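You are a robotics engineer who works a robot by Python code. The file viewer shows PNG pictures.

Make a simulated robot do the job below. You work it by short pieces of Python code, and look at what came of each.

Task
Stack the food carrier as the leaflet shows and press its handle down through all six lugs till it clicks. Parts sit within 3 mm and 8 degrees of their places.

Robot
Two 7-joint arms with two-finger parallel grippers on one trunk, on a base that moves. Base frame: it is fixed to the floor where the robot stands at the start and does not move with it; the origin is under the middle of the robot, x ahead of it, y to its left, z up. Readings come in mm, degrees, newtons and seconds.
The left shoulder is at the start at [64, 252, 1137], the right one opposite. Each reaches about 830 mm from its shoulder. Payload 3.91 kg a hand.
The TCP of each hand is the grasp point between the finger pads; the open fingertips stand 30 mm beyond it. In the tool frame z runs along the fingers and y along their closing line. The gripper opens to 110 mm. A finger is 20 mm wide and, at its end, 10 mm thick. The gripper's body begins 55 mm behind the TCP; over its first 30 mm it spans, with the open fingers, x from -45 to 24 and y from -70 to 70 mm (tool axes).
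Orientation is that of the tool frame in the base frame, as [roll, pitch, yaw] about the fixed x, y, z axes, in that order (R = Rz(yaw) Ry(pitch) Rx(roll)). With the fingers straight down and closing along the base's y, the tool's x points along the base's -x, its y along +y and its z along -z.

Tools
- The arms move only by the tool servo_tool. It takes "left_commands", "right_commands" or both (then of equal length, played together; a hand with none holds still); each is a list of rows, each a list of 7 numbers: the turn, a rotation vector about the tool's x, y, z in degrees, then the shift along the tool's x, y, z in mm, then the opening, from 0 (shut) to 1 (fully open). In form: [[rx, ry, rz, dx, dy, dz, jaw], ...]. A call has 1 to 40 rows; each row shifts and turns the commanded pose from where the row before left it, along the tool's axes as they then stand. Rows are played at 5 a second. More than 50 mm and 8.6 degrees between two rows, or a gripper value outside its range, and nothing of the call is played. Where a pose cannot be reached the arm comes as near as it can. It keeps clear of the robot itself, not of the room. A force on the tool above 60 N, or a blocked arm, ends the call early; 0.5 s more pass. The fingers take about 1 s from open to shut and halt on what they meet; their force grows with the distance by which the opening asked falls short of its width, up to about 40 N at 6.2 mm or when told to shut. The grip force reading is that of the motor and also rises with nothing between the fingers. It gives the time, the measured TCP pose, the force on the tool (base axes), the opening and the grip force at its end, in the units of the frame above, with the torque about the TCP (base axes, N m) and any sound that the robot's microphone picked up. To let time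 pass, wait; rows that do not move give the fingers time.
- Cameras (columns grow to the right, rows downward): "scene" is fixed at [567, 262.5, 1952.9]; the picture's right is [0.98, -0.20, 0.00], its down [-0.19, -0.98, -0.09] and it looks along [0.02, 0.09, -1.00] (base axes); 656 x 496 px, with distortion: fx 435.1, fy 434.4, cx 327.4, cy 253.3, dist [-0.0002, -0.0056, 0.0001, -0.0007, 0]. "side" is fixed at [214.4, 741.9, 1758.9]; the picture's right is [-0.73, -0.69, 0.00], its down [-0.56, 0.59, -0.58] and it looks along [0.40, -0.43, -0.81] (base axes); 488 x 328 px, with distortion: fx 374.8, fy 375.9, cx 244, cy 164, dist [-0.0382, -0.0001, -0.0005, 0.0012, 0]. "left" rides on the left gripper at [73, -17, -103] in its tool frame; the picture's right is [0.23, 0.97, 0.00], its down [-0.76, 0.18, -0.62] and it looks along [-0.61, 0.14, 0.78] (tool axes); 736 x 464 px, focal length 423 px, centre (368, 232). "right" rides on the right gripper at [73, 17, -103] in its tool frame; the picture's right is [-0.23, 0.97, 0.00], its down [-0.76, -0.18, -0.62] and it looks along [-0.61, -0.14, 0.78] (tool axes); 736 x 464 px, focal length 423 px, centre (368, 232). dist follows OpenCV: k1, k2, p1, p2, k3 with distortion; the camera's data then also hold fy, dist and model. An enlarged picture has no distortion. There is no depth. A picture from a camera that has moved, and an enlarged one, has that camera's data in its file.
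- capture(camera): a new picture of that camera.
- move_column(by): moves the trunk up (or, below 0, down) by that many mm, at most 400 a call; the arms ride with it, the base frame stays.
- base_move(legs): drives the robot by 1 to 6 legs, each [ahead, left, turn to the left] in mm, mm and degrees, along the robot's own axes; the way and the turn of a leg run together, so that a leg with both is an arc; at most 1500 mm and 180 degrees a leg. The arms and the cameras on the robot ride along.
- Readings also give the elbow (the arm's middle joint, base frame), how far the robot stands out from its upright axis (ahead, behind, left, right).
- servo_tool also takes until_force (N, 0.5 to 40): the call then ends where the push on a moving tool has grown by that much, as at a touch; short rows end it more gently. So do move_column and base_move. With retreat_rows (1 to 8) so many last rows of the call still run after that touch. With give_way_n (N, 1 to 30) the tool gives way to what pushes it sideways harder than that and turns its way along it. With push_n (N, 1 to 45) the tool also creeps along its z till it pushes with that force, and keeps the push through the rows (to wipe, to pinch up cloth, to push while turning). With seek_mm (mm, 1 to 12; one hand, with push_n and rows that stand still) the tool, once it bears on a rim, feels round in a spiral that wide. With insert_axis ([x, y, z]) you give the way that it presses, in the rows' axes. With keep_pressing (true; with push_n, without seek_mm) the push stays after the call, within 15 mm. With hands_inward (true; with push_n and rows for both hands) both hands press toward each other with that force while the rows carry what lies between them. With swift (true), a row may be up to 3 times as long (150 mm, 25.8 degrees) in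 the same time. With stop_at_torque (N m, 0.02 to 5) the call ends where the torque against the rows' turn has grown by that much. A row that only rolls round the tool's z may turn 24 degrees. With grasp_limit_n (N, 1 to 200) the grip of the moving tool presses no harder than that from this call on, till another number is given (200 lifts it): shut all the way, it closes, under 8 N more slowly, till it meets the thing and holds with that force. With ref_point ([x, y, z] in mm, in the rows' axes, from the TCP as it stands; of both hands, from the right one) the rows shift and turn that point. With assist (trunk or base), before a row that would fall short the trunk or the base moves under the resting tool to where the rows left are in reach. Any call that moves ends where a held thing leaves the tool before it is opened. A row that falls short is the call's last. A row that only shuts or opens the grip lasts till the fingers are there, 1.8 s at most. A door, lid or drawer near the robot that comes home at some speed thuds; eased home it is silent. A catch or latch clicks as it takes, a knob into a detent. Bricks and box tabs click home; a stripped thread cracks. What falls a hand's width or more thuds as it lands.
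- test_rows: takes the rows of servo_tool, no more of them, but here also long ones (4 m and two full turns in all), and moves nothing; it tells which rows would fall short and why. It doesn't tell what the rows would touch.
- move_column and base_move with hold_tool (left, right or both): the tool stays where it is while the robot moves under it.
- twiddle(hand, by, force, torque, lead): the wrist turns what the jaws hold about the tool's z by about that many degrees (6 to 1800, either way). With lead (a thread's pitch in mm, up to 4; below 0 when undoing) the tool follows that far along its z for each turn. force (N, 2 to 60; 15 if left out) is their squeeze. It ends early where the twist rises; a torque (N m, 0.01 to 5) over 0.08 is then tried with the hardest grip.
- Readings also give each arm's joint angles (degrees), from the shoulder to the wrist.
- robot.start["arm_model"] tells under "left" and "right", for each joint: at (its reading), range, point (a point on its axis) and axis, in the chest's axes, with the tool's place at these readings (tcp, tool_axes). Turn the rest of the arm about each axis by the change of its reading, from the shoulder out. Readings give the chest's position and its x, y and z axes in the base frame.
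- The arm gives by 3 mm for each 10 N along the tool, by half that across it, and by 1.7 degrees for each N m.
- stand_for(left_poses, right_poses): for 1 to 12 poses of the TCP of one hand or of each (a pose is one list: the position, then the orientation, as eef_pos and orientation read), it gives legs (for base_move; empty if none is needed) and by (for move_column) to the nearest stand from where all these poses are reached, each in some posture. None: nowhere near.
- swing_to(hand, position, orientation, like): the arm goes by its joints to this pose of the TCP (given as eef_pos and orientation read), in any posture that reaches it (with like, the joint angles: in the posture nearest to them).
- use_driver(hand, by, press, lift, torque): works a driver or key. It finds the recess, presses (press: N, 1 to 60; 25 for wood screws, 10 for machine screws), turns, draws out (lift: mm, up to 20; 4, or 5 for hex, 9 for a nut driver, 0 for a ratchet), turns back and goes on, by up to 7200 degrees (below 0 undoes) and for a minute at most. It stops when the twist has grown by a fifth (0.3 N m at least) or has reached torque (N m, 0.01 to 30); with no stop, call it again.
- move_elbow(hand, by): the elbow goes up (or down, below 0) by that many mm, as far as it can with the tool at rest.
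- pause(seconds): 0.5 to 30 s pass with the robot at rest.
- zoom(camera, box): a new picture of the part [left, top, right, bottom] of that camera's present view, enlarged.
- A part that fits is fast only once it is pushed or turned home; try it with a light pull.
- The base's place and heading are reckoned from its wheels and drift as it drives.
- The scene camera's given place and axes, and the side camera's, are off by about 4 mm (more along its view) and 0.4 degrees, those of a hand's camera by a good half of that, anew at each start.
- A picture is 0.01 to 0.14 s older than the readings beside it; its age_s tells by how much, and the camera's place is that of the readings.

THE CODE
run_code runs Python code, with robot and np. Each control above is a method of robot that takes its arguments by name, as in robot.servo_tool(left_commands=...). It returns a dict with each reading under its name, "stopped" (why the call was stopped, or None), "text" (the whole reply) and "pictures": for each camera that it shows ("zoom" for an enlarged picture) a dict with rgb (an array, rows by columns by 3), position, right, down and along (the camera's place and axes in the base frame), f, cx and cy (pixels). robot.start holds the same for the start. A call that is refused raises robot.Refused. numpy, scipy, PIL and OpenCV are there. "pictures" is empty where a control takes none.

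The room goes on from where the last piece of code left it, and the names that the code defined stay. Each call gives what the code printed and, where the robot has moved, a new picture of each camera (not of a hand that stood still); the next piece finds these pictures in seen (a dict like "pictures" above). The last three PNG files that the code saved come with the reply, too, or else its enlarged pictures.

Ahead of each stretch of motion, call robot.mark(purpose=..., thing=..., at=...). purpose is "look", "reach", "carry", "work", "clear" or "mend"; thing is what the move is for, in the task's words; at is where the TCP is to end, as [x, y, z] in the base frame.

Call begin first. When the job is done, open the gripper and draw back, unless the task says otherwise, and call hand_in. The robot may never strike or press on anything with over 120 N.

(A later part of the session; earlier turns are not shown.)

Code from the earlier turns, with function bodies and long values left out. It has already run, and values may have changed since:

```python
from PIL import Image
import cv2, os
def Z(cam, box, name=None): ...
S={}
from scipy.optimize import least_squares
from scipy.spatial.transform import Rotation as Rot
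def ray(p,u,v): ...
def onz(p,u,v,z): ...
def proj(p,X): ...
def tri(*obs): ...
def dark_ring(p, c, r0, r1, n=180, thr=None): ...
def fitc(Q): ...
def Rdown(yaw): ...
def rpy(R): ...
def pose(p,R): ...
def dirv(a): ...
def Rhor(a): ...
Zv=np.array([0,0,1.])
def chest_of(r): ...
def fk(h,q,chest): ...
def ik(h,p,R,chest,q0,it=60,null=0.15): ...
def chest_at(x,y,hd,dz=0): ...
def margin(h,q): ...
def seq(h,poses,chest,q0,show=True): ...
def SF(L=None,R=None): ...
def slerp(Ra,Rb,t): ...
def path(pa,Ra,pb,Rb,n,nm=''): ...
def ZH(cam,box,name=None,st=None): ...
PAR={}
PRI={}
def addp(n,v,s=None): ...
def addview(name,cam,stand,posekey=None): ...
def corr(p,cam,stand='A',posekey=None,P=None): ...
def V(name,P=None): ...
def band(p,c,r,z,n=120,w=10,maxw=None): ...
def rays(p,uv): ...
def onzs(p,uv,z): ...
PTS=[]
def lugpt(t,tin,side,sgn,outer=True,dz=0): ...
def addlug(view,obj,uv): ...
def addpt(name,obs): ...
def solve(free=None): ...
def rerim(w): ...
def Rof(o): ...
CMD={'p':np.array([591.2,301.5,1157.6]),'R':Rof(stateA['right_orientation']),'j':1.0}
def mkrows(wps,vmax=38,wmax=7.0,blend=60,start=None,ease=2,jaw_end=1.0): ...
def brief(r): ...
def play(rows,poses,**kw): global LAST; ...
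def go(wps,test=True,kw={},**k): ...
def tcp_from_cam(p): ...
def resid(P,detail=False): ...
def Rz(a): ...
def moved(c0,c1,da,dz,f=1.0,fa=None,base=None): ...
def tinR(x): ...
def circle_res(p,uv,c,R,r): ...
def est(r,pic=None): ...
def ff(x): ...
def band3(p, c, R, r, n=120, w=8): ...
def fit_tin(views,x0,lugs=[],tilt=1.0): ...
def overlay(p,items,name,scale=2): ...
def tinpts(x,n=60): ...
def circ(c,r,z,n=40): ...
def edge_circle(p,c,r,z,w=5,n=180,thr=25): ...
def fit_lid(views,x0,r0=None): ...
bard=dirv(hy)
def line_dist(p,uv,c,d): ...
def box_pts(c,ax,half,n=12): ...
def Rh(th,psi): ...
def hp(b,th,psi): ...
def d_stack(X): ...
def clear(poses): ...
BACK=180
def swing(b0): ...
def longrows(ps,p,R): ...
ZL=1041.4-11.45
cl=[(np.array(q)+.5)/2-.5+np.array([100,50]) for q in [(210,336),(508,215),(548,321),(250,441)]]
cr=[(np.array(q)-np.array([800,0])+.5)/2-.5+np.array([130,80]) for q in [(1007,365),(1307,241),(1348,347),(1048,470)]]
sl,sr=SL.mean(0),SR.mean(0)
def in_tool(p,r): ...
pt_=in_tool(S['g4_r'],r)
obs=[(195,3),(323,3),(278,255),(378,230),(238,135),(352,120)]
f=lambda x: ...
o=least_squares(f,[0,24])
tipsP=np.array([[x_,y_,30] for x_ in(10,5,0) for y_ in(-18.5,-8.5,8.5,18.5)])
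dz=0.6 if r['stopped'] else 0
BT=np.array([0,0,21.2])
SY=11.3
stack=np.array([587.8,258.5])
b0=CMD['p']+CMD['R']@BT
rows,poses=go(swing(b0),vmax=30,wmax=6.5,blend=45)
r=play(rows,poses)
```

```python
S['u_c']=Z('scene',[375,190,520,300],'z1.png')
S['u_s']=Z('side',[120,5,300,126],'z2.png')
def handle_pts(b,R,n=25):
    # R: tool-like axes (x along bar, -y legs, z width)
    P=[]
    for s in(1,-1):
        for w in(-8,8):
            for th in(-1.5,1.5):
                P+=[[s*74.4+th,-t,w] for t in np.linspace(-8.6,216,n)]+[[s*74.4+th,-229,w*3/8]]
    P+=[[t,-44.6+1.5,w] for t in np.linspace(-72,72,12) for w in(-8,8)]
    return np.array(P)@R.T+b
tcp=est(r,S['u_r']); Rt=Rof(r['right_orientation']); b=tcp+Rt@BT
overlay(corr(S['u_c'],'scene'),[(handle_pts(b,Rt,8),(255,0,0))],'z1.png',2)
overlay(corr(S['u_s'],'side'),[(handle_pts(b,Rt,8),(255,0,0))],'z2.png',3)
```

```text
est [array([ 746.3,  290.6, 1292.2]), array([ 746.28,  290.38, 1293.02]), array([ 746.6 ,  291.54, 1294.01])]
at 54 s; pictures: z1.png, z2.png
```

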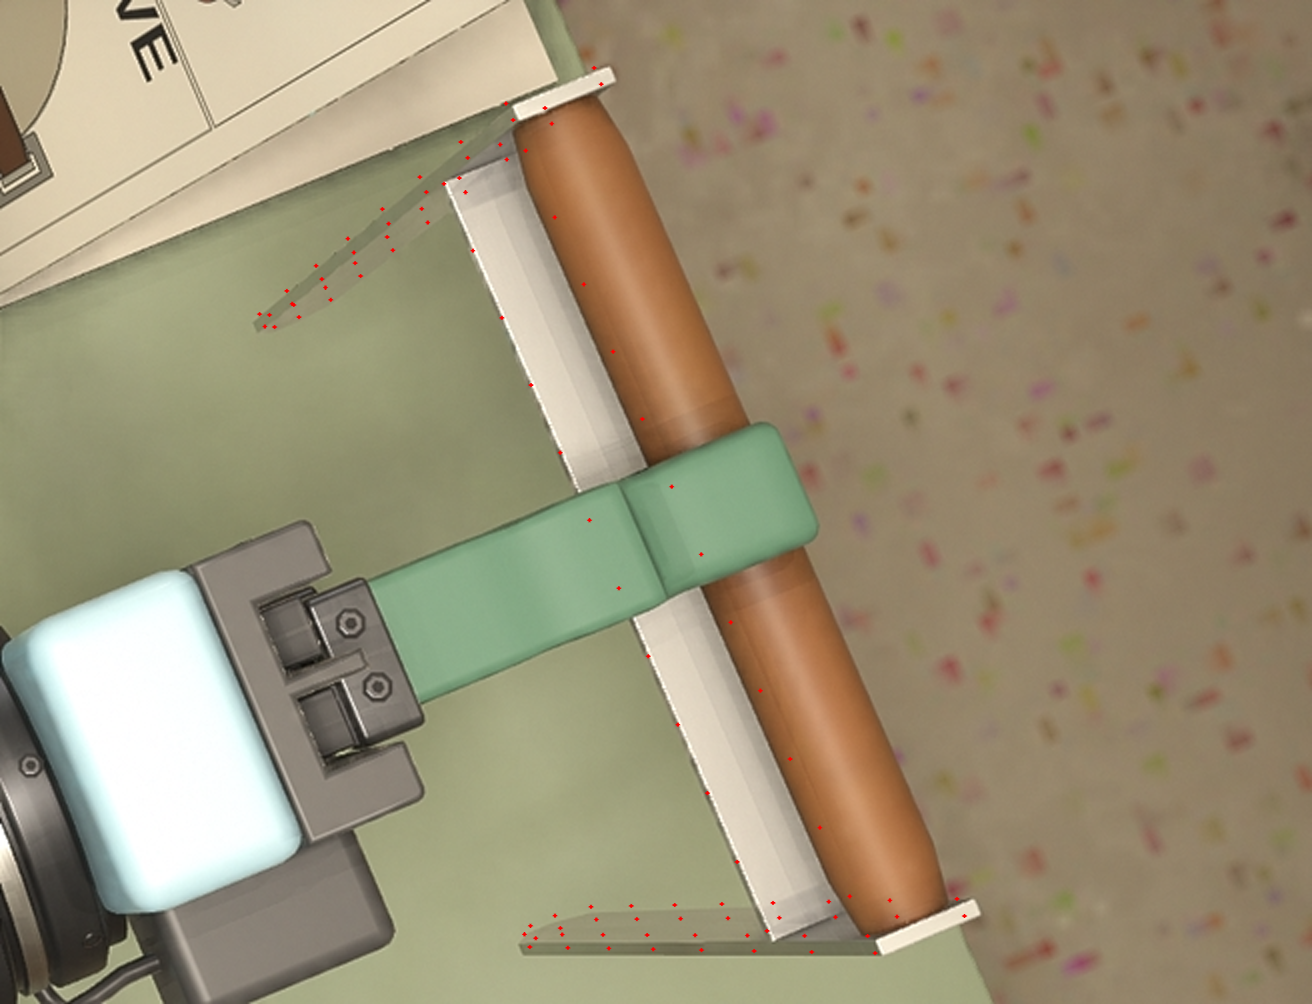

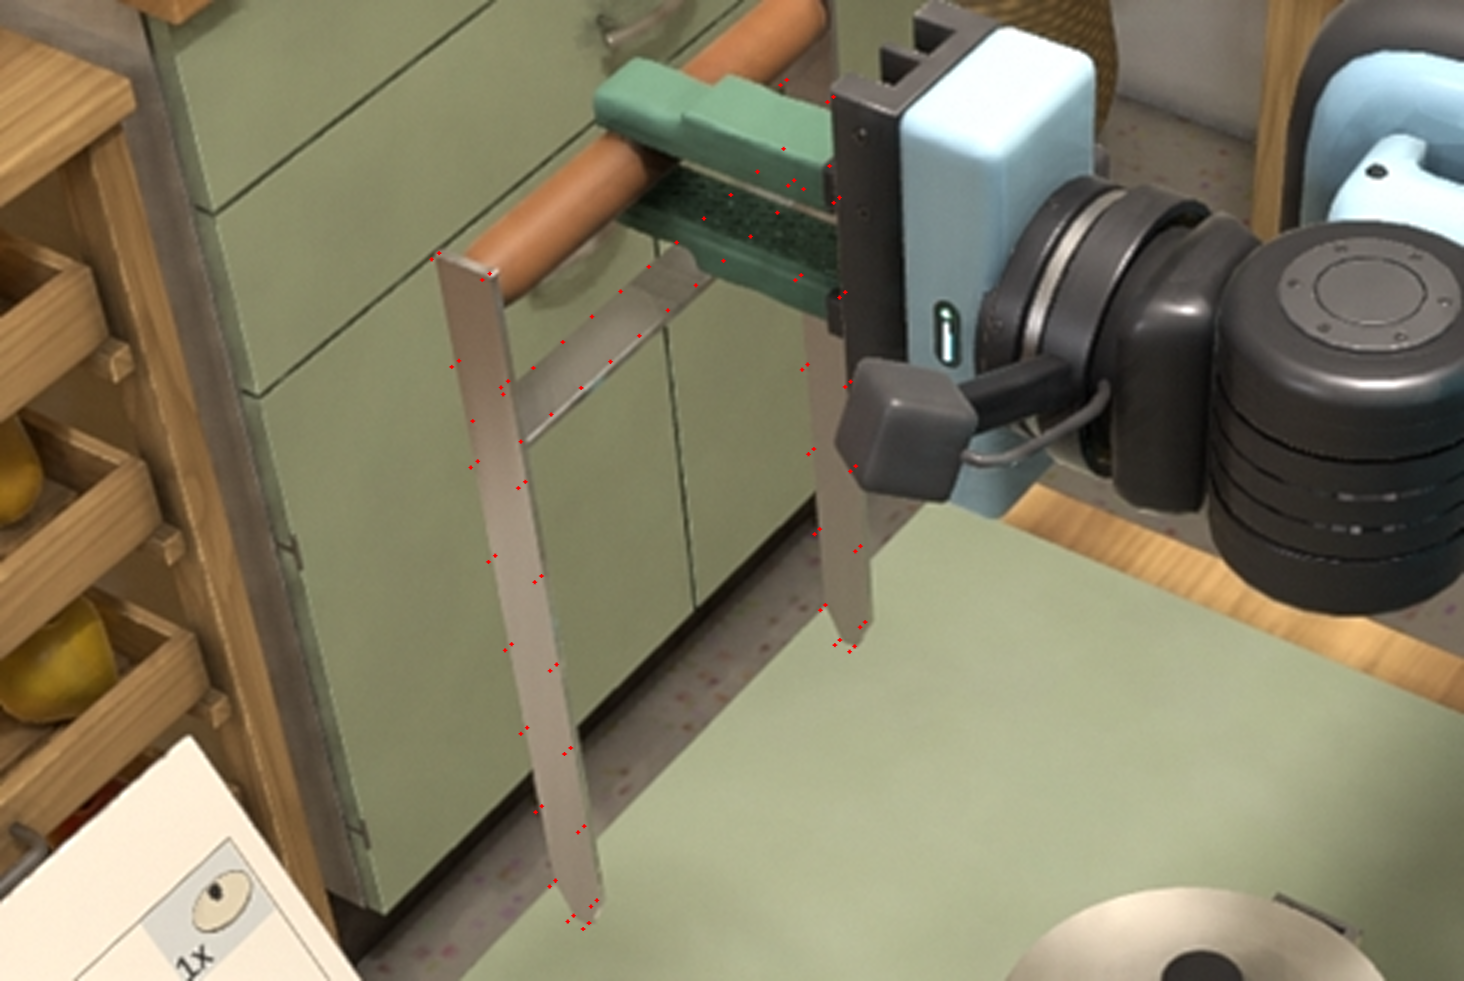

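```python
def uvs(q,s): return (np.array(q,float)+.5)/s-.5
def fit_handle(obs,b0,R0):
    def un(x): return b0+x[:3], Rot.from_rotvec(np.radians(x[3:])).as_matrix()@R0
    def f(x):
        b,R=un(x); return np.concatenate([proj(p,b+R@np.array(m,float))[0]-uv for p,m,uv in obs]+[x[:3]/30,x[3:]/10])
    o=least_squares(f,np.zeros(6),loss='soft_l1'); print('res',o.fun[:-6]); return un(o.x)
def report(b,R):
    tl,tr=b+R@np.array([74.3,-229,0]),b+R@np.array([-74.3,-229,0]); U,Vv=dirv(11.2),dirv(101.2)
    m=(sl+sr)/2
    print('bar',b,'uv',(b-m)@U,(b-m)@Vv); print('tips uvz',[(round((t-s_)@U,2),round((t-s_)@Vv,2),round(t[2]-ZL,1)) for t,s_ in((tl,sl),(tr,sr))])
    print('tilt about v,u, yaw',np.degrees(Rot.from_matrix(R@Rhor(11.2).T).as_rotvec())@np.c_[Vv,U,Zv])
pc=corr(S['u_c'],'scene'); ps=corr(S['u_s'],'side')
obs=[(pc,(74.3,8.6,0),uvs((564,93.5),2)),(pc,(-74.3,8.6,0),uvs((928,926.5),2)),(pc,(74.3,-229,-3),uvs((256,327),2)),(pc,(-74.3,-229,-3),uvs((521,948),2)),
     (ps,(74.3,8.6,0),uvs((468,265),3)),(ps,(74.3,-229,0),uvs((588,921),3)),(ps,(-74.3,-229,0),uvs((852,646),3))]
hb,hR=fit_handle(obs,b,Rt); report(hb,hR); report(b,Rt)
print(r['robot x, y, heading'])
```

```text
res [-0.39  0.65 -0.05 -0.35  0.92  1.47 -0.39 -3.83 -3.43 -1.82  0.32  0.53
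  0.51 -0.12]
bar [ 768.64  294.32 1293.55] uv 184.3320758828549 0.09753330503840547
tips uvz [(np.float64(177.58), np.float64(-0.48), np.float64(34.6)), (np.float64(177.98), np.float64(-0.1), np.float64(34.8))]
tilt about v,u, yaw [ 1.64 -0.09  0.15]
bar [ 767.19  294.96 1292.93] uv 183.02930998724253 1.009945555656424
tips uvz [(np.float64(181.43), np.float64(0.42), np.float64(33.9)), (np.float64(181.44), np.float64(0.8), np.float64(34.1))]
tilt about v,u, yaw [ 0.4 -0.1 -0. ]
[182.0, 165.9, 16.4]
at 54 s; pictures: none, as the robot has not moved
```

```python
r=robot.base_move(legs=[[-181.5,16.3,0]]); LAST=r
brief(r); print(r['robot x, y, heading'])
S['v_c']=Z('scene',[270,222,410,362],'z1.png')
S['v_s']=Z('side',[185,20,365,200],'z2.png')
```

```text
t 56.0 pos [572.5, 259.7, 1292.8] ori [90.3, 0.2, 101.3] F [0.4, 0.7, -2.5] T [0.02, 0.07, -0.02] w 17.0 gf 40.0 stopped None
  q [143.6, 18.2, -90.5, 107.5, -153.2, 94.3, -0.1] elbow [442.8, -79.0, 1281.4] chest [54.8, 145.3, 1144.6] cmd [ 743.52  289.62 1294.  ] [ 90.    0.  101.3]
[7.1, 135.0, 16.5]
at 56 s; pictures: scene, right, left, side, z1.png, z2.png
```

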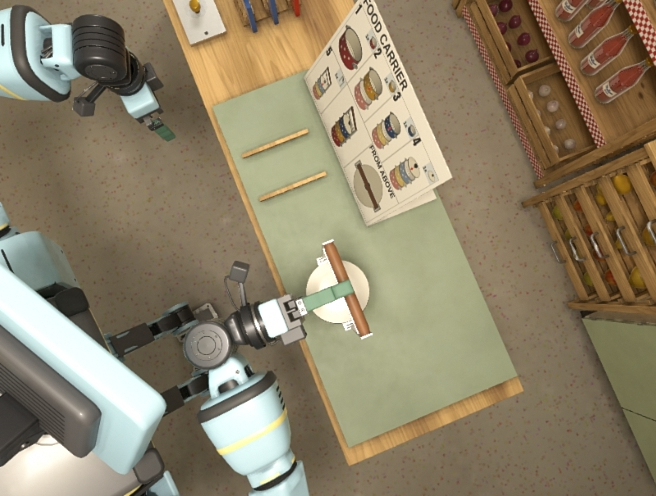

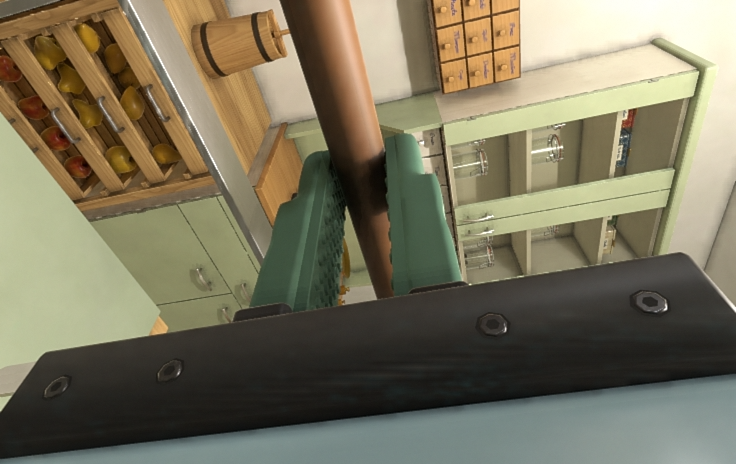

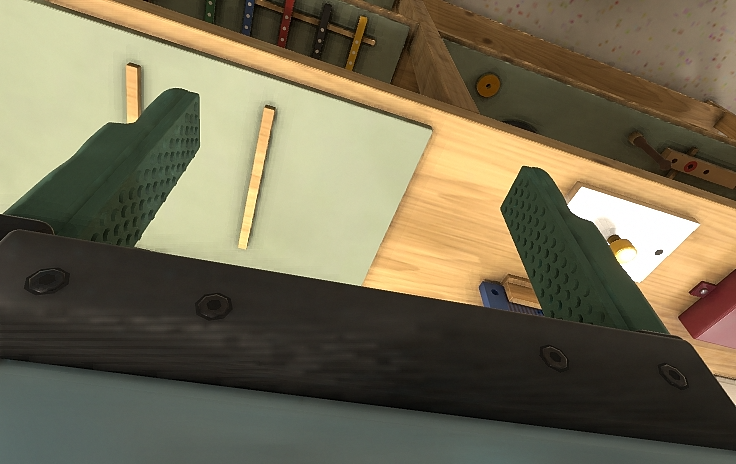

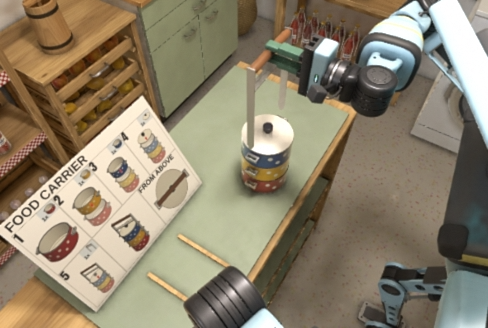

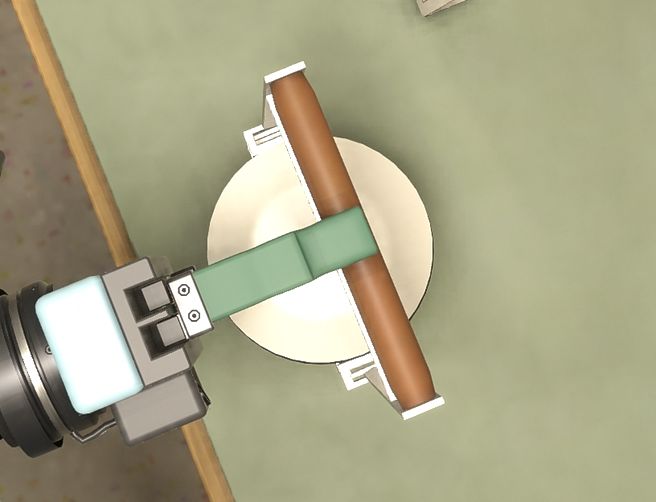

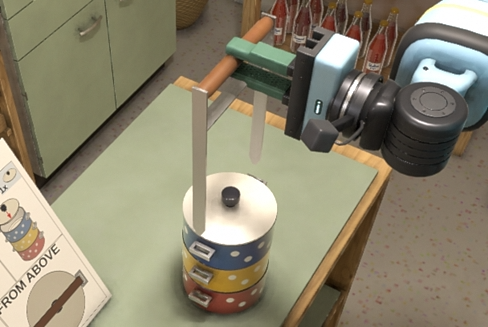

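```python
def closeups(hb,hR,tag):
    P={}
    c0=corr(robot.start['pictures']['scene'],'scene'); s0=corr(robot.start['pictures']['side'],'side')
    def bx(p,X,w,h):
        u,v=proj(p,X)[0]; return [int(u-w/2),int(v-h/2),int(u-w/2)+w,int(v-h/2)+h]
    M=lambda m:hb+hR@np.array(m,float)
    P['cL']=corr(Z('scene',bx(c0,(M((74,8,0))+M((74,-229,0)))/2,56,42)),'scene')
    P['cR']=corr(Z('scene',bx(c0,(M((-74,8,0))+M((-74,-229,0)))/2,56,42)),'scene')
    P['sLt']=corr(Z('side',bx(s0,M((74,-229,0)),54,36)),'side')
    P['sRt']=corr(Z('side',bx(s0,M((-74,-229,0)),54,36)),'side')
    P['sLh']=corr(Z('side',bx(s0,M((74,0,0)),54,36)),'side')
    P['sRh']=corr(Z('side',bx(s0,M((-74,0,0)),54,36)),'side')
    S[tag]=P; return P
def sheet(P,items=None):
    def dr(p):
        im=p['rgb'].copy()
        for X,col in items or []:
            for u,v in proj(p,X):
                if abs(u)<5000 and abs(v)<5000: cv2.circle(im,(int(u*8),int(v*8)),10,col,-1,cv2.LINE_AA,3)
        return im
    Image.fromarray(np.hstack([dr(P['cL']),dr(P['cR'])])).save('z1.png')
    h=min(P[k]['rgb'].shape[0] for k in P)
    Image.fromarray(np.vstack([np.hstack([dr(P['sLh'])[:h],dr(P['sRh'])[:h]]),np.hstack([dr(P['sLt'])[:h],dr(P['sRt'])[:h]])])).save('z2.png')
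    print({k:P[k]['rgb'].shape for k in P})
tcp=est(r,seen['right']); Rt2=Rof(r['right_orientation'])
hb2=hb+(tcp-(b-Rt@BT)); hR2=hR.copy()
P=closeups(hb2,hR2,'v1'); sheet(P,[(handle_pts(hb2,hR2,6),(255,0,0))]); report(hb2,hR2)
```

```text
est [array([ 572.5,  259.7, 1292.8]), array([ 573.48,  258.78, 1292.82]), array([ 573.13,  259.02, 1292.52])]
{'cL': (502, 656, 3), 'cR': (502, 656, 3), 'sLt': (327, 488, 3), 'sRt': (327, 488, 3), 'sLh': (327, 488, 3), 'sRh': (327, 488, 3)}
bar [ 595.29  262.64 1293.19] uv 8.12499180292621 2.6965685884852526
tips uvz [(np.float64(1.37), np.float64(2.12), np.float64(34.2)), (np.float64(1.77), np.float64(2.5), np.float64(34.5))]
tilt about v,u, yaw [ 1.64 -0.09  0.15]
at 56 s; pictures: z1.png, z2.png
```

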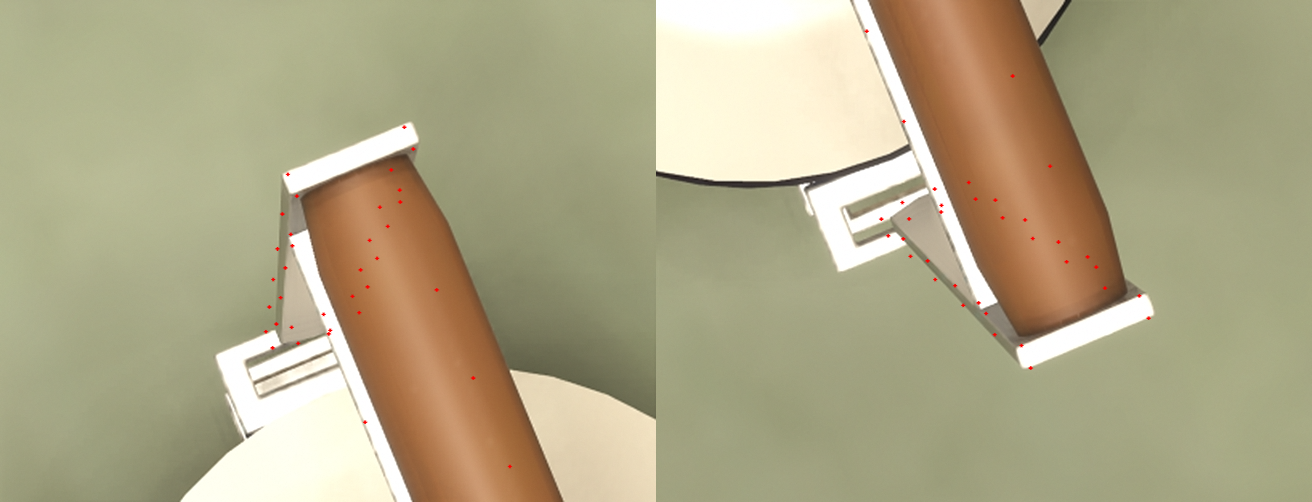

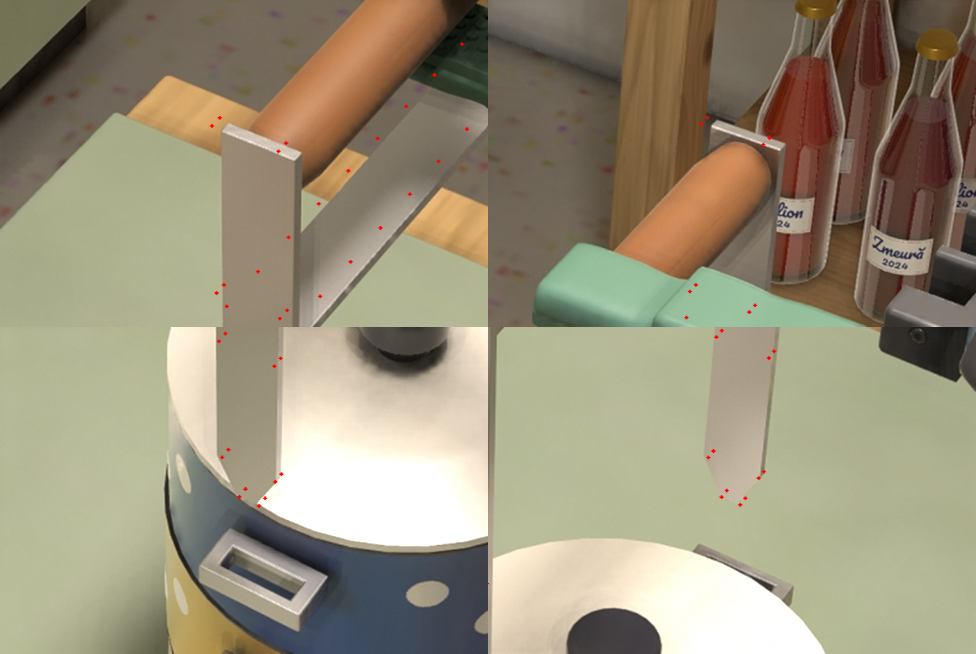

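```python
# raw copies of the close-ups (undo nothing: rebuild from the nominal camera pose)
def raw(p,cam):
    q=dict(p); n=robot.start['pictures'][cam]
    for k in('position','right','down','along'): q[k]=np.array(n[k])
    return q
for k,p in P.items():
    cam='scene' if k[0]=='c' else 'side'; S['v1'+k]=raw(p,cam); addview('v1'+k,cam,'st0')
addview('u_c','scene','st0'); addview('u_s','side','st0'); addview('b_c','scene','st0'); addview('b_s','side','st0')
addp('H1',np.r_[hb,np.degrees(Rot.from_matrix(hR@Rhor(11.2).T).as_rotvec())]); addp('H2',np.r_[hb2,np.degrees(Rot.from_matrix(hR2@Rhor(11.2).T).as_rotvec())])
addp('hg',[74.3,8.6,229,216,8.5],[0.2,0.4,0.5,3,0.3]) # half span, top, tip, shoulder, half width
PRI['H1']=(np.r_[b,PAR['H1'][3:]],np.array([1.2,1.2,1.0,5,5,5]))
def HM(g,key):
    s,kind,w,th=key
    y={'top':g[1],'tip':-g[2],'sh':-g[3]}[kind]; ww=3 if kind=='tip' else g[4]
    return np.array([s*(g[0]+1.5*th),y,w*ww])
HOBS=[('H1','u_c',(1,'top',0,0),uvs((564,93.5),2),1),('H1','u_c',(-1,'top',0,0),uvs((928,926.5),2),1),('H1','u_c',(1,'tip',-1,0),uvs((256,327),2),2),('H1','u_c',(-1,'tip',-1,1),uvs((523,954),2),2),
('H1','u_s',(1,'top',0,0),uvs((468,265),3),1),('H1','u_s',(1,'tip',0,0),uvs((588,921),3),1),('H1','u_s',(-1,'tip',0,0),uvs((852,646),3),1),
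('H2','v1cL',(1,'top',0,0),(350.8,159.5),1.5),('H2','v1cR',(-1,'top',0,0),(429.8,331),1.5),('H2','v1cL',(1,'sh',-1,-1),(283,343),3),('H2','v1cR',(-1,'sh',-1,-1),(235,221),3),
('H2','v1sLh',(1,'top',1,1),(222,129),1.5),('H2','v1sLh',(1,'top',-1,1),(294,159),1.5),('H2','v1sRh',(-1,'top',1,-1),(711-488,126),1.5),('H2','v1sRh',(-1,'top',-1,-1),(778-488,151),1.5),
('H2','v1sLt',(1,'sh',1,1),(217,455-327),2),('H2','v1sLt',(1,'sh',-1,1),(276,481-327),2),('H2','v1sLt',(1,'tip',-1,1),(257,504-327),2),
('H2','v1sRt',(-1,'sh',1,-1),(705-488,458-327),2),('H2','v1sRt',(-1,'sh',-1,-1),(761-488,477-327),2),('H2','v1sRt',(-1,'tip',0,-1),(731-488,501-327),2)]
def Hpose(x): return x[:3],cv2.Rodrigues(np.radians(x[3:]))[0]@Rhor(11.2)
addp('ktop',[587.3,259.4,1073]); addpt('ktop',[('b_c',(341,249.5)),('b_s',(230.5,115))])
addp('slotL',sl); PTS.append(('v1sLt','slotL',np.array([263.5,574.5-327]))); addview('b_c2','scene','st0'); PTS.append(('b_c2','slotL',np.mean(cl,0)))
_resid1=resid
def resid(P_,detail=False):
    o=_resid1(P_,detail); ex=[]; C={}
    for H,v,key,uv,s in HOBS:
        if v not in C: C[v]=V(v,P_)
        bb,RR=Hpose(P_[H]); e=proj(C[v],bb+RR@HM(P_['hg'],key))[0]-uv
        ex.append(('h',v,key,e) if detail else e/s)
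    return o+ex if detail else np.r_[o,np.concatenate(ex)]
sd=solve()
for k in ['scene','side','red','tin','hg','H1','H2','slotL','ktop']: print(k,PAR[k],sd[k])
for l in resid(PAR,True):
    if l[0]=='h' or l[2] in('slotL','ktop'): print(l)
ZL=PAR['slotL'][2]
SL=onzs(corr(S['b_c2'],'scene'),cl,ZL); SR=onzs(corr(S['b_c3'],'scene'),cr,ZL); sl,sr=SL.mean(0),SR.mean(0); print(sl,sr)
report(*Hpose(PAR['H1'])); report(*Hpose(PAR['H2']))
```

```text
scene [-6.87  0.07  8.34 -0.09  0.42 -0.2 ] [1.54 1.33 1.4  0.06 0.09 0.13]
side [-1.56  1.58 -0.51  0.08  0.13  0.05] [1.84 1.35 1.49 0.06 0.09 0.11]
red [587.73 259.65 101.23] [0.89 0.55 0.12]
tin [ 63.73 925.98 914.57  80.84  15.51  65.79] [0.09 1.22 1.24 0.13 0.07 0.18]
hg [ 74.47   8.62 229.02 216.02   8.61] [0.13 0.37 0.44 0.65 0.13]
H1 [ 767.08  294.08 1292.95   -0.3     1.15    0.11] [0.9  0.71 0.89 0.15 0.17 0.19]
H2 [ 593.52  262.26 1292.57   -0.31    0.76    0.12] [0.85 0.66 1.08 0.08 0.1  0.12]
slotL [ 572.96  331.66 1029.68] [0.86 0.6  1.31]
ktop [ 587.23  259.81 1074.42] [0.96 0.75 2.13]
('pt', 'b_c', 'ktop', array([ 0.09, -0.1 ]))
('pt', 'b_s', 'ktop', array([0.29, 0.03]))
('pt', 'v1sLt', 'slotL', array([-1.74, -0.19]))
('pt', 'b_c2', 'slotL', array([-0.54,  0.61]))
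('h', 'u_c', (1, 'top', 0, 0), array([-0.14,  0.25]))
('h', 'u_c', (-1, 'top', 0, 0), array([-0.16, -0.34]))
('h', 'u_c', (1, 'tip', -1, 0), array([2., 1.]))
('h', 'u_c', (-1, 'tip', -1, 1), array([ 0.82, -3.75]))
('h', 'u_s', (1, 'top', 0, 0), array([-0.59, -0.74]))
('h', 'u_s', (1, 'tip', 0, 0), array([0.65, 0.83]))
('h', 'u_s', (-1, 'tip', 0, 0), array([1.18, 0.04]))
('h', 'v1cL', (1, 'top', 0, 0), array([0.59, 0.32]))
('h', 'v1cR', (-1, 'top', 0, 0), array([-0.62,  0.46]))
('h', 'v1cL', (1, 'sh', -1, -1), array([-2.48,  2.98]))
('h', 'v1cR', (-1, 'sh', -1, -1), array([-2.14, -2.71]))
('h', 'v1sLh', (1, 'top', 1, 1), array([-0.28,  0.92]))
('h', 'v1sLh', (1, 'top', -1, 1), array([-0.53, -0.38]))
('h', 'v1sRh', (-1, 'top', 1, -1), array([0.03, 0.78]))
('h', 'v1sRh', (-1, 'top', -1, -1), array([ 0.02, -1.08]))
('h', 'v1sLt', (1, 'sh', 1, 1), array([ 1.39, -0.17]))
('h', 'v1sLt', (1, 'sh', -1, 1), array([-0.61,  1.03]))
('h', 'v1sLt', (1, 'tip', -1, 1), array([-0.46,  0.52]))
('h', 'v1sRt', (-1, 'sh', 1, -1), array([ 0.28, -3.05]))
('h', 'v1sRt', (-1, 'sh', -1, -1), array([-1.61,  0.93]))
('h', 'v1sRt', (-1, 'tip', 0, -1), array([-1.87, -1.77]))
[ 573.06  331.74 1029.68] [ 602.14  185.71 1029.68]
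bar [ 767.08  294.08 1292.95] uv 182.92932787521 -0.17112878061115805
tips uvz [(np.float64(178.1), np.float64(-0.61), np.float64(34.2)), (np.float64(178.24), np.float64(-0.32), np.float64(34.4))]
tilt about v,u, yaw [ 1.19 -0.07  0.11]
bar [ 593.52  262.26 1292.57] uv 6.496368297890823 2.3218427232181296
tips uvz [(np.float64(3.22), np.float64(1.55), np.float64(33.7)), (np.float64(3.38), np.float64(1.85), np.float64(34.1))]
tilt about v,u, yaw [ 0.8  -0.16  0.12]
at 56 s; pictures: none, as the robot has not moved
```

```python
U,Vv=dirv(11.2),dirv(101.2)
hb,hR=Hpose(PAR['H2'])
tcp=est(r,seen['right']); Rt=Rof(r['right_orientation']); CMD.update(p=tcp,R=Rt,j=0.0)
def handle_to(hb,hR,u,v,ztip,Rdes):
    """tool pose that puts the tips' middle at (u,v,ztip) from the slots' middle with handle axes Rdes"""
    dR=Rdes@hR.T; tip=(sl+sr)/2+u*U+v*Vv+ztip*Zv; bnew=tip-Rdes@np.array([0,-229.,0])
    return (bnew+dR@(CMD['p']-hb),dR@CMD['R'],0.0),bnew
Rdes=Rot.from_rotvec(np.radians(-0.1)*Vv).as_matrix()@Rhor(11.25)
w,bnew=handle_to(hb,hR,0.4,0.3,5,Rdes); print(w[0]-tcp)
rows,poses=go([w],vmax=10,ease=1)
robot.mark(purpose='carry',thing='handle legs into the top lugs',at=[float(v) for v in w[0]])
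r=play(rows,poses)
hb3,hR3=bnew,Rdes
P=closeups(hb3,hR3,'v2'); sheet(P,[(handle_pts(hb3,hR3,6),(255,0,0))])
```

```text
est [array([ 572.5,  259.7, 1292.8]), array([ 573.48,  258.78, 1292.82]), array([ 573.13,  259.02, 1292.52])]
[ -5.98  -3.22 -29.21]
4 rows; test: every row is in reach
t 57.1 pos [566.3, 256.2, 1264.3] ori [89.3, 0.1, 101.3] F [-0.3, -0.9, -2.3] T [-0.04, 0.05, 0.02] w 17.0 gf 39.9 stopped None
  q [143.9, 18.3, -95.8, 111.4, -155.0, 95.4, 6.2] elbow [442.2, -83.2, 1281.2] chest [53.0, 145.6, 1145.6] cmd [ 567.05  255.95 1263.5 ] [ 89.4    0.05 101.23]
   ["right joints allow a turn about the tool's z of: [170.0, -200.0]"]
{'cL': (502, 656, 3), 'cR': (502, 656, 3), 'sLt': (327, 488, 3), 'sRt': (327, 488, 3), 'sLh': (327, 488, 3), 'sRh': (327, 488, 3)}
at 57 s; pictures: scene, right, side, z1.png, z2.png
```

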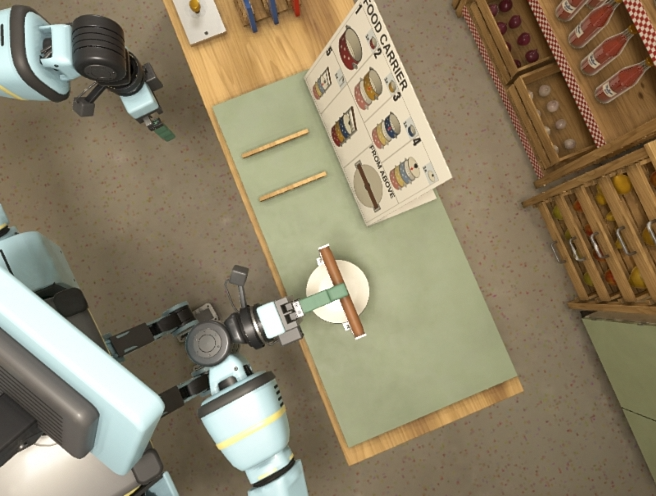

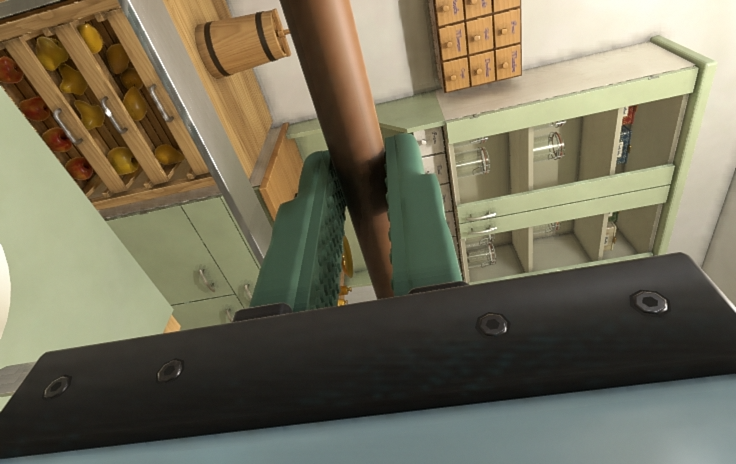

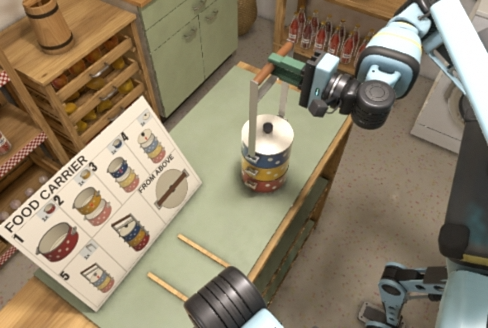

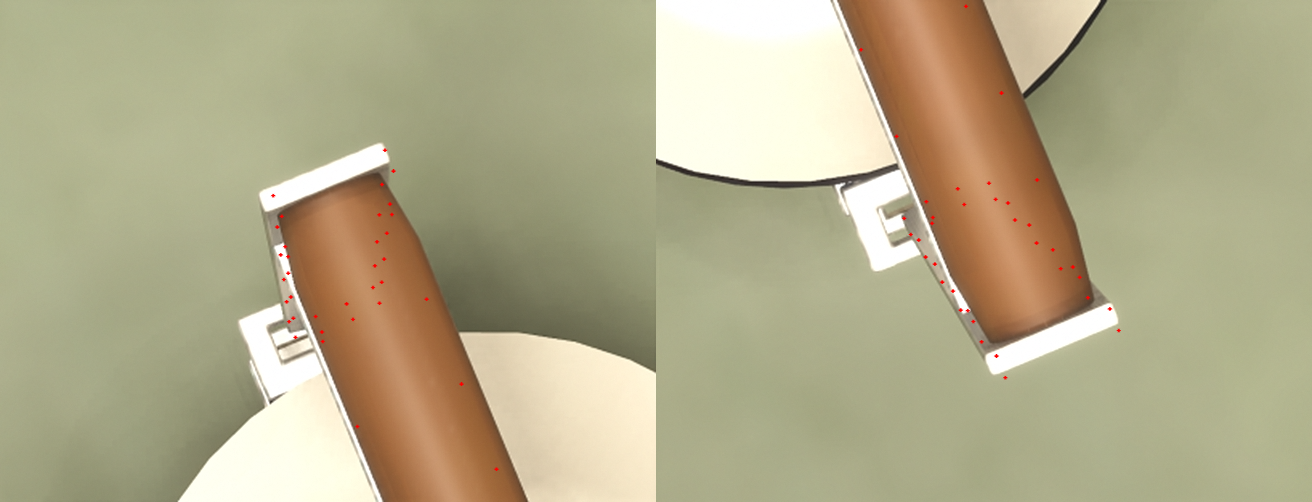

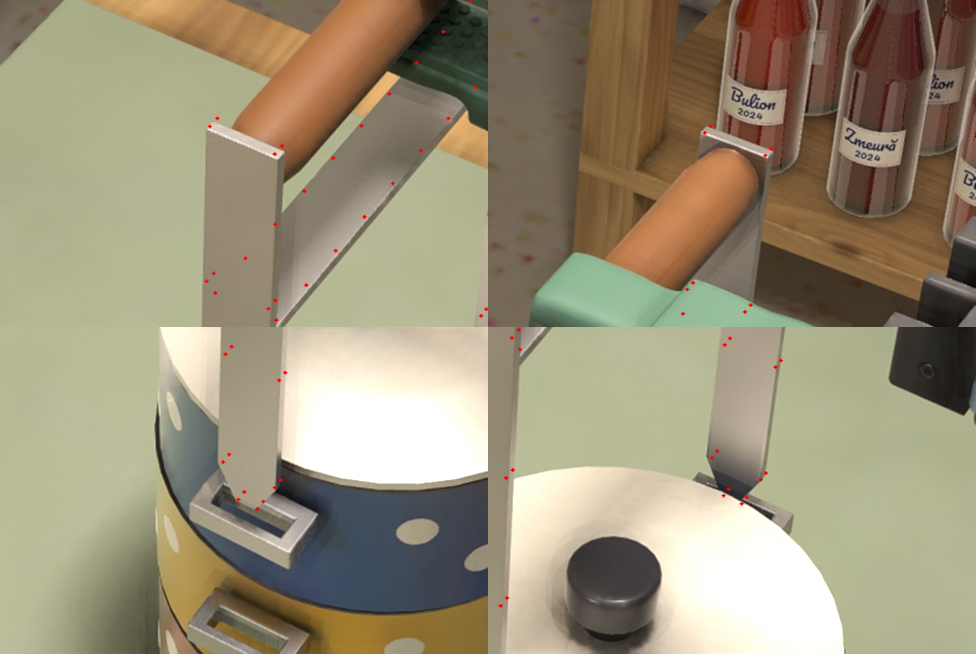

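```python
p0=CMD['p'].copy(); R0=CMD['R']; dd=-0.7*Vv+0.4*U
rows,poses=go([(p0+dd-Zv*4,R0,0),(p0+dd-Zv*130,R0,0)],vmax=8,blend=1,ease=0)
robot.mark(purpose='work',thing='handle down through all six lugs',at=[float(v) for v in p0+dd-Zv*144])
r=play(rows,poses,until_force=4)
S['w_s']=Z('side',[205,85,335,205],'z1.png')
S['w_c']=Z('scene',[275,235,400,350],'z2.png')
S['w_s2']=Z('side',[232,148,282,198],'z3.png')
```

```text
17 rows; test: every row is in reach
t 62.9 pos [565.7, 255.4, 1133.6] ori [89.3, 0.1, 101.3] F [-0.3, 0.5, -2.1] T [0.01, 0.06, 0.01] w 17.0 gf 40.4 stopped None
  q [144.0, 11.8, -118.1, 115.9, -159.5, 97.1, 30.0] elbow [441.9, -45.5, 1275.4] chest [52.8, 145.6, 1146.1] cmd [ 567.58  255.34 1133.5 ] [ 89.4    0.05 101.23]
   ["right joints allow a turn about the tool's z of: [150.0, -230.0]"]
at 63 s; pictures: scene, right, side, z1.png, z2.png, z3.png
```

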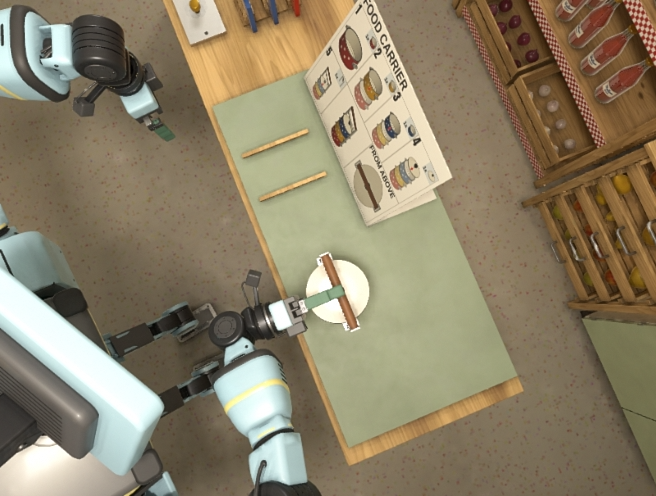

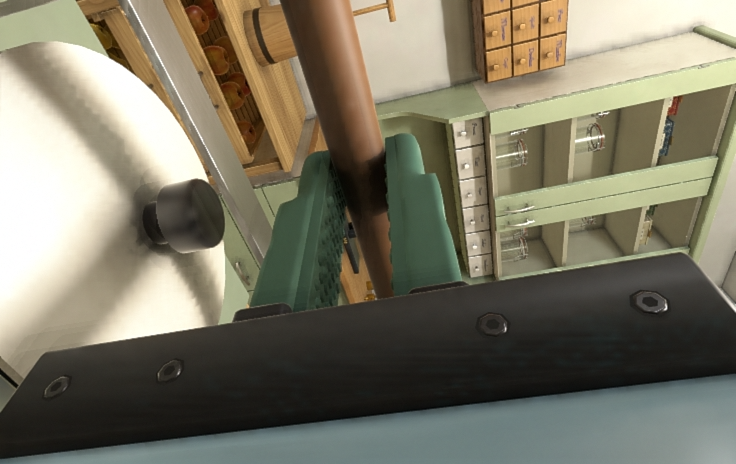

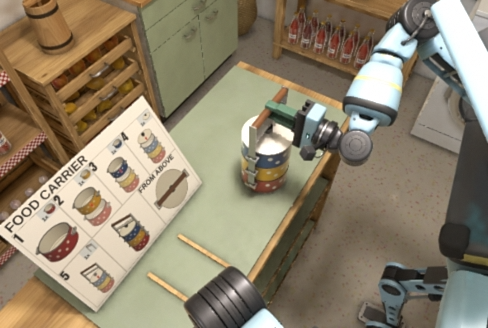

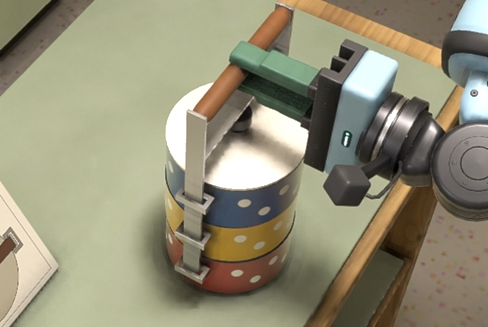

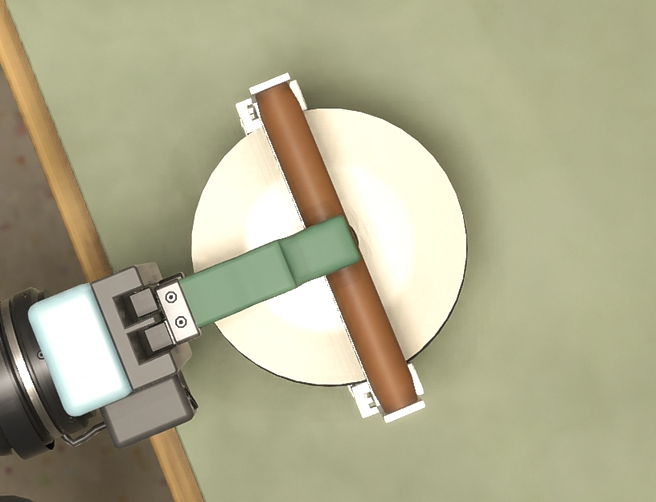

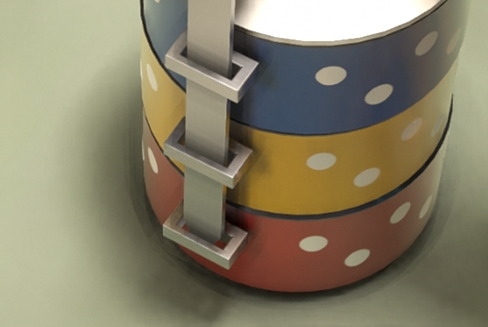

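```python
p0=CMD['p'].copy(); R0=CMD['R']; dd=1.2*U
rows,poses=go([(p0+dd-Zv*5,R0,0),(p0+dd-Zv*21,R0,0)],vmax=2,blend=0.5,ease=0)
r=play(rows,poses,until_force=22)
print(r['text'])
S['x_r']=Z('right',[100,100,330,300],'z1.png')
S['x_s']=Z('side',[205,85,335,205],'z2.png')
S['x_s2']=Z('side',[232,148,282,205],'z3.png')
```

```text
11 rows; test: every row is in reach
t 65.5 pos [566.4, 256.4, 1121.1] ori [88.0, -0.1, 101.5] F [1.5, 1.2, 17.5] T [-0.06, -0.24, 0.05] w 17.0 gf 40.2 stopped None
  q [145.7, 9.7, -122.3, 115.8, -159.6, 97.0, 34.7] elbow [437.7, -36.7, 1279.2] chest [51.8, 145.2, 1142.7] cmd [ 568.76  255.57 1112.5 ] [ 89.4    0.05 101.23]
   ["right joints allow a turn about the tool's z of: [140.0, -100.0]", 'heard: snap']
time: 65.5
left_eef_pos: [302.6, 675.0, 1142.9]
left_orientation: [179.9, 0.1, -163.5]
left_force: [0.1, 0.1, 0.3]
left_torque: [-0.04, 0.01, -0.02]
left_grip_width: 110.2
left_grasp_force: 0.0
left_joint angles: [10.8, 122.1, 26.6, 99.3, 121.4, -91.7, 21.9]
left_elbow: [-1.9, 677.6, 1311.1]
right_eef_pos: [566.4, 256.4, 1121.1]
right_orientation: [88.0, -0.1, 101.5]
right_force: [1.5, 1.2, 17.5]
right_torque: [-0.06, -0.24, 0.05]
right_grip_width: 17.0
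right_grasp_force: 40.2
right_joint angles: [145.7, 9.7, -122.3, 115.8, -159.6, 97.0, 34.7]
right_elbow: [437.7, -36.7, 1279.2]
right joints allow a turn about the tool's z of: [140.0, -100.0]
trunk travel left (down, up): [-399.0, 116.0]
robot x, y, heading: [6.8, 134.9, 16.5]
stands out: [601.0, 292.0, 605.0, 356.0]
chest position: [51.8, 145.2, 1142.7]
chest axes: [[0.8554, 0.2517, -0.4527], [-0.2824, 0.9593, -0.0003], [0.4342, 0.1281, 0.8916]]
heard: snap
at 66 s; pictures: scene, right, side, z1.png, z2.png, z3.png
```

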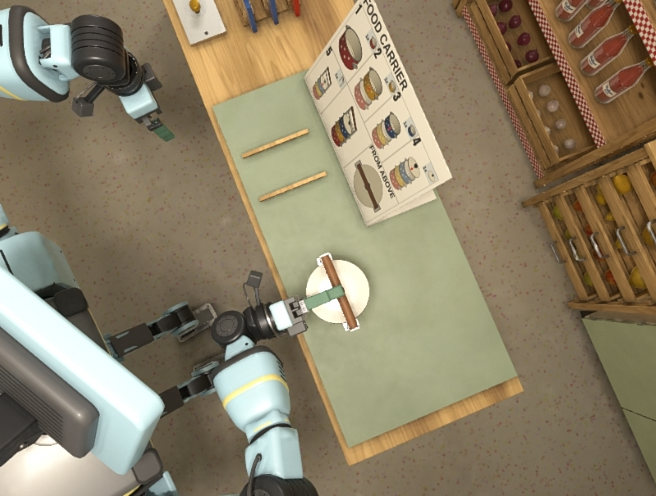

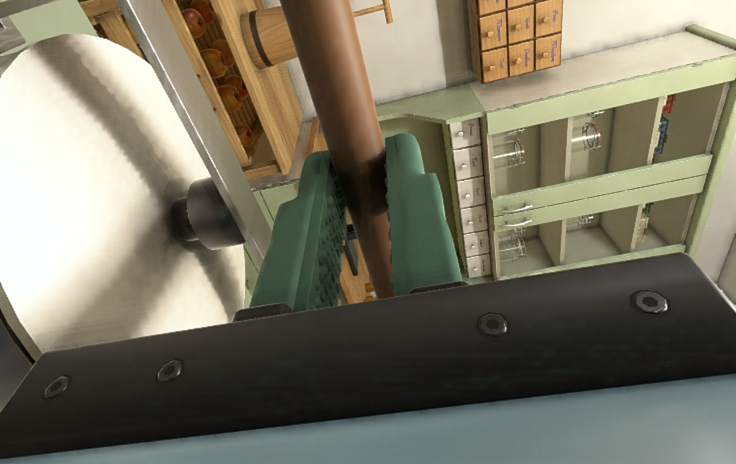

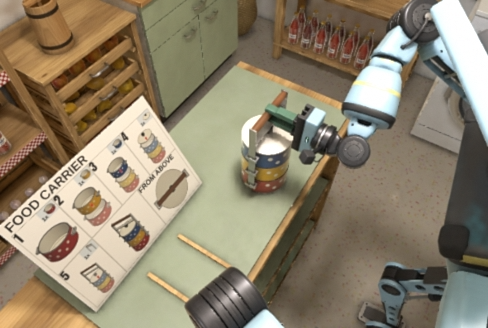

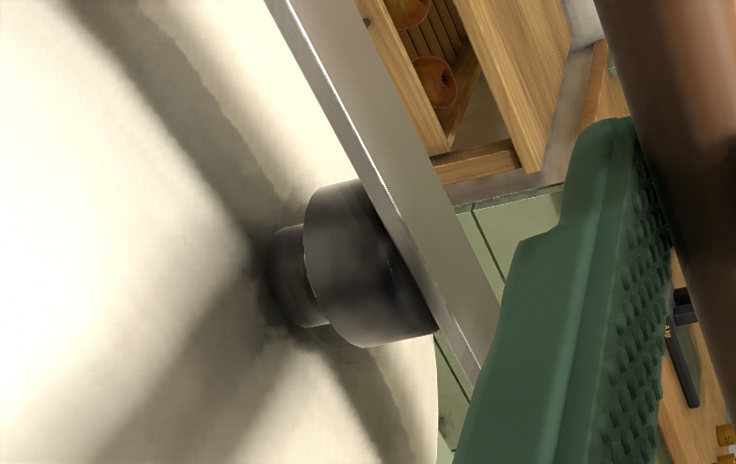

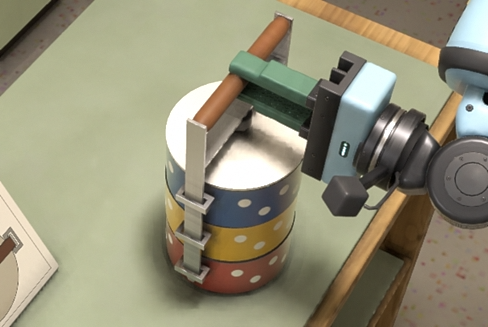

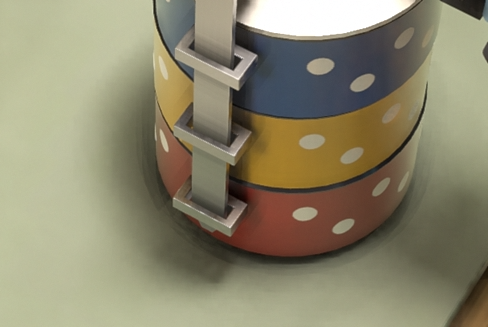

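```python
p0=CMD['p'].copy(); R0=CMD['R']
robot.mark(purpose='work',thing='handle: light pull to check the catch',at=[567,256,1123])
rows,poses=mkrows([(p0+Zv*11.5,R0,0)],vmax=3,ease=0)
rows+=[[0,0,0,0,0,0,0.0]]*3; poses+=[poses[-1]]*3
r=play(rows,poses)
S['y_r']=Z('right',[100,100,330,300],'z1.png')
S['y_s2']=Z('side',[232,148,282,205],'z3.png')
```

```text
t 67.0 pos [568.9, 256.6, 1121.9] ori [89.3, -0.1, 101.4] F [-0.1, 0.5, -8.3] T [0.04, 0.04, 0.02] w 17.0 gf 40.1 stopped None
  q [146.1, 10.0, -121.5, 115.8, -158.2, 96.2, 33.8] elbow [439.2, -37.7, 1283.7] chest [53.0, 145.8, 1143.3] cmd [ 568.76  255.57 1124.  ] [ 89.4    0.05 101.23]
   ["right joints allow a turn about the tool's z of: [140.0, -230.0]"]
at 67 s; pictures: scene, side, z1.png, z3.png
```

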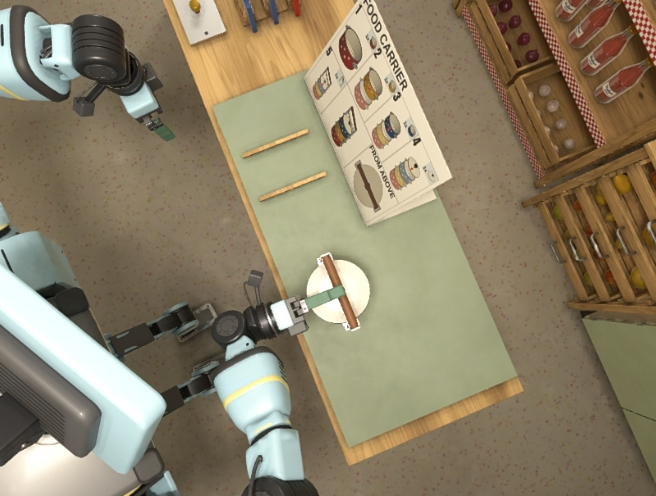

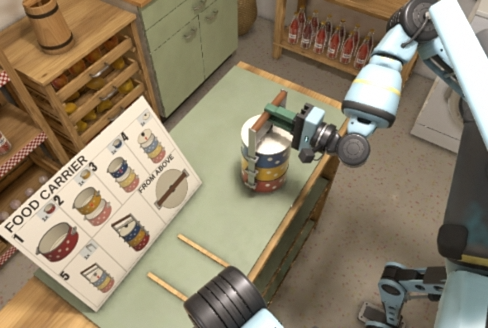

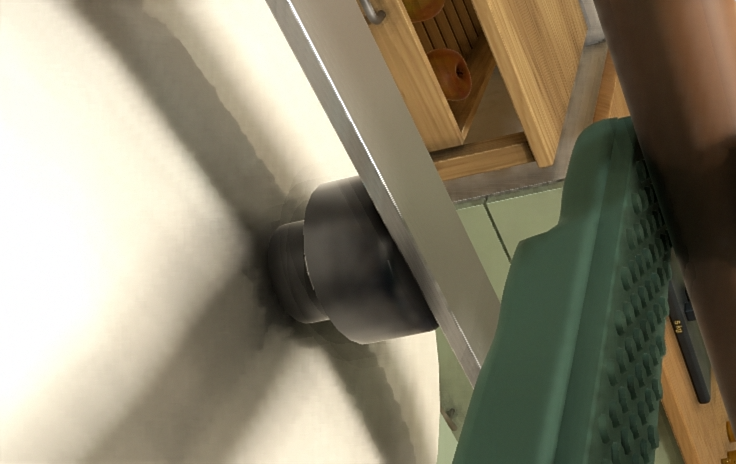

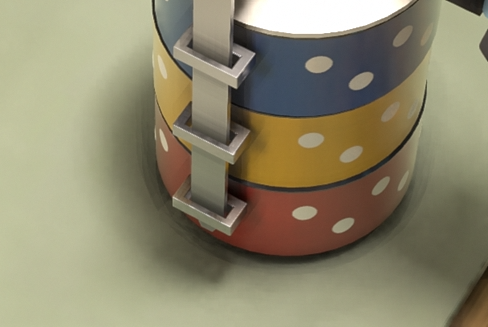

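```python
p0=CMD['p'].copy(); R0=CMD['R']; p1=p0-Zv*3.3-U*0.8
rows,poses=mkrows([(p1,R0,0)],vmax=2,ease=0)
rows+=[[0,0,0,0,0,0,0.28]]; poses+=[(p1,R0,0.28)]
r2,p2=mkrows([(p1-U*45,R0,0.28),(p1-U*95-Vv*40+Zv*50,Rz(10)@R0,1.0)],start={'p':p1,'R':R0,'j':0.28},vmax=20,blend=15)
rows+=r2; poses+=p2
t=robot.test_rows(right_commands=rows); print(t['text'])
assert 'every row' in t['text']
robot.mark(purpose='clear',thing='handle of the finished food carrier',at=[float(v) for v in poses[-1][0]])
r=play(rows,poses)
S['f_s']=Z('side',[205,85,335,205],'z1.png')
S['f_c']=Z('scene',[275,235,400,350],'z2.png')
S['f_r']=robot.capture(camera='right')['pictures']['right']
```

```text
every row is in reach
t 70.1 pos [481.1, 198.4, 1171.2] ori [89.3, 0.0, 111.2] F [1.1, -0.1, 0.9] T [-0.02, 0.03, 0.02] w 109.4 gf 0.0 stopped None
  q [155.9, 21.5, -116.6, 140.1, -156.7, 98.6, 33.1] elbow [414.6, -112.6, 1326.5] chest [53.8, 145.4, 1145.3] cmd [ 482.55  197.73 1170.7 ] [ 89.4    0.05 111.23]
   ["right joints allow a turn about the tool's z of: [150.0, -220.0]"]
at 70 s; pictures: scene, right, side, z1.png, z2.png
```

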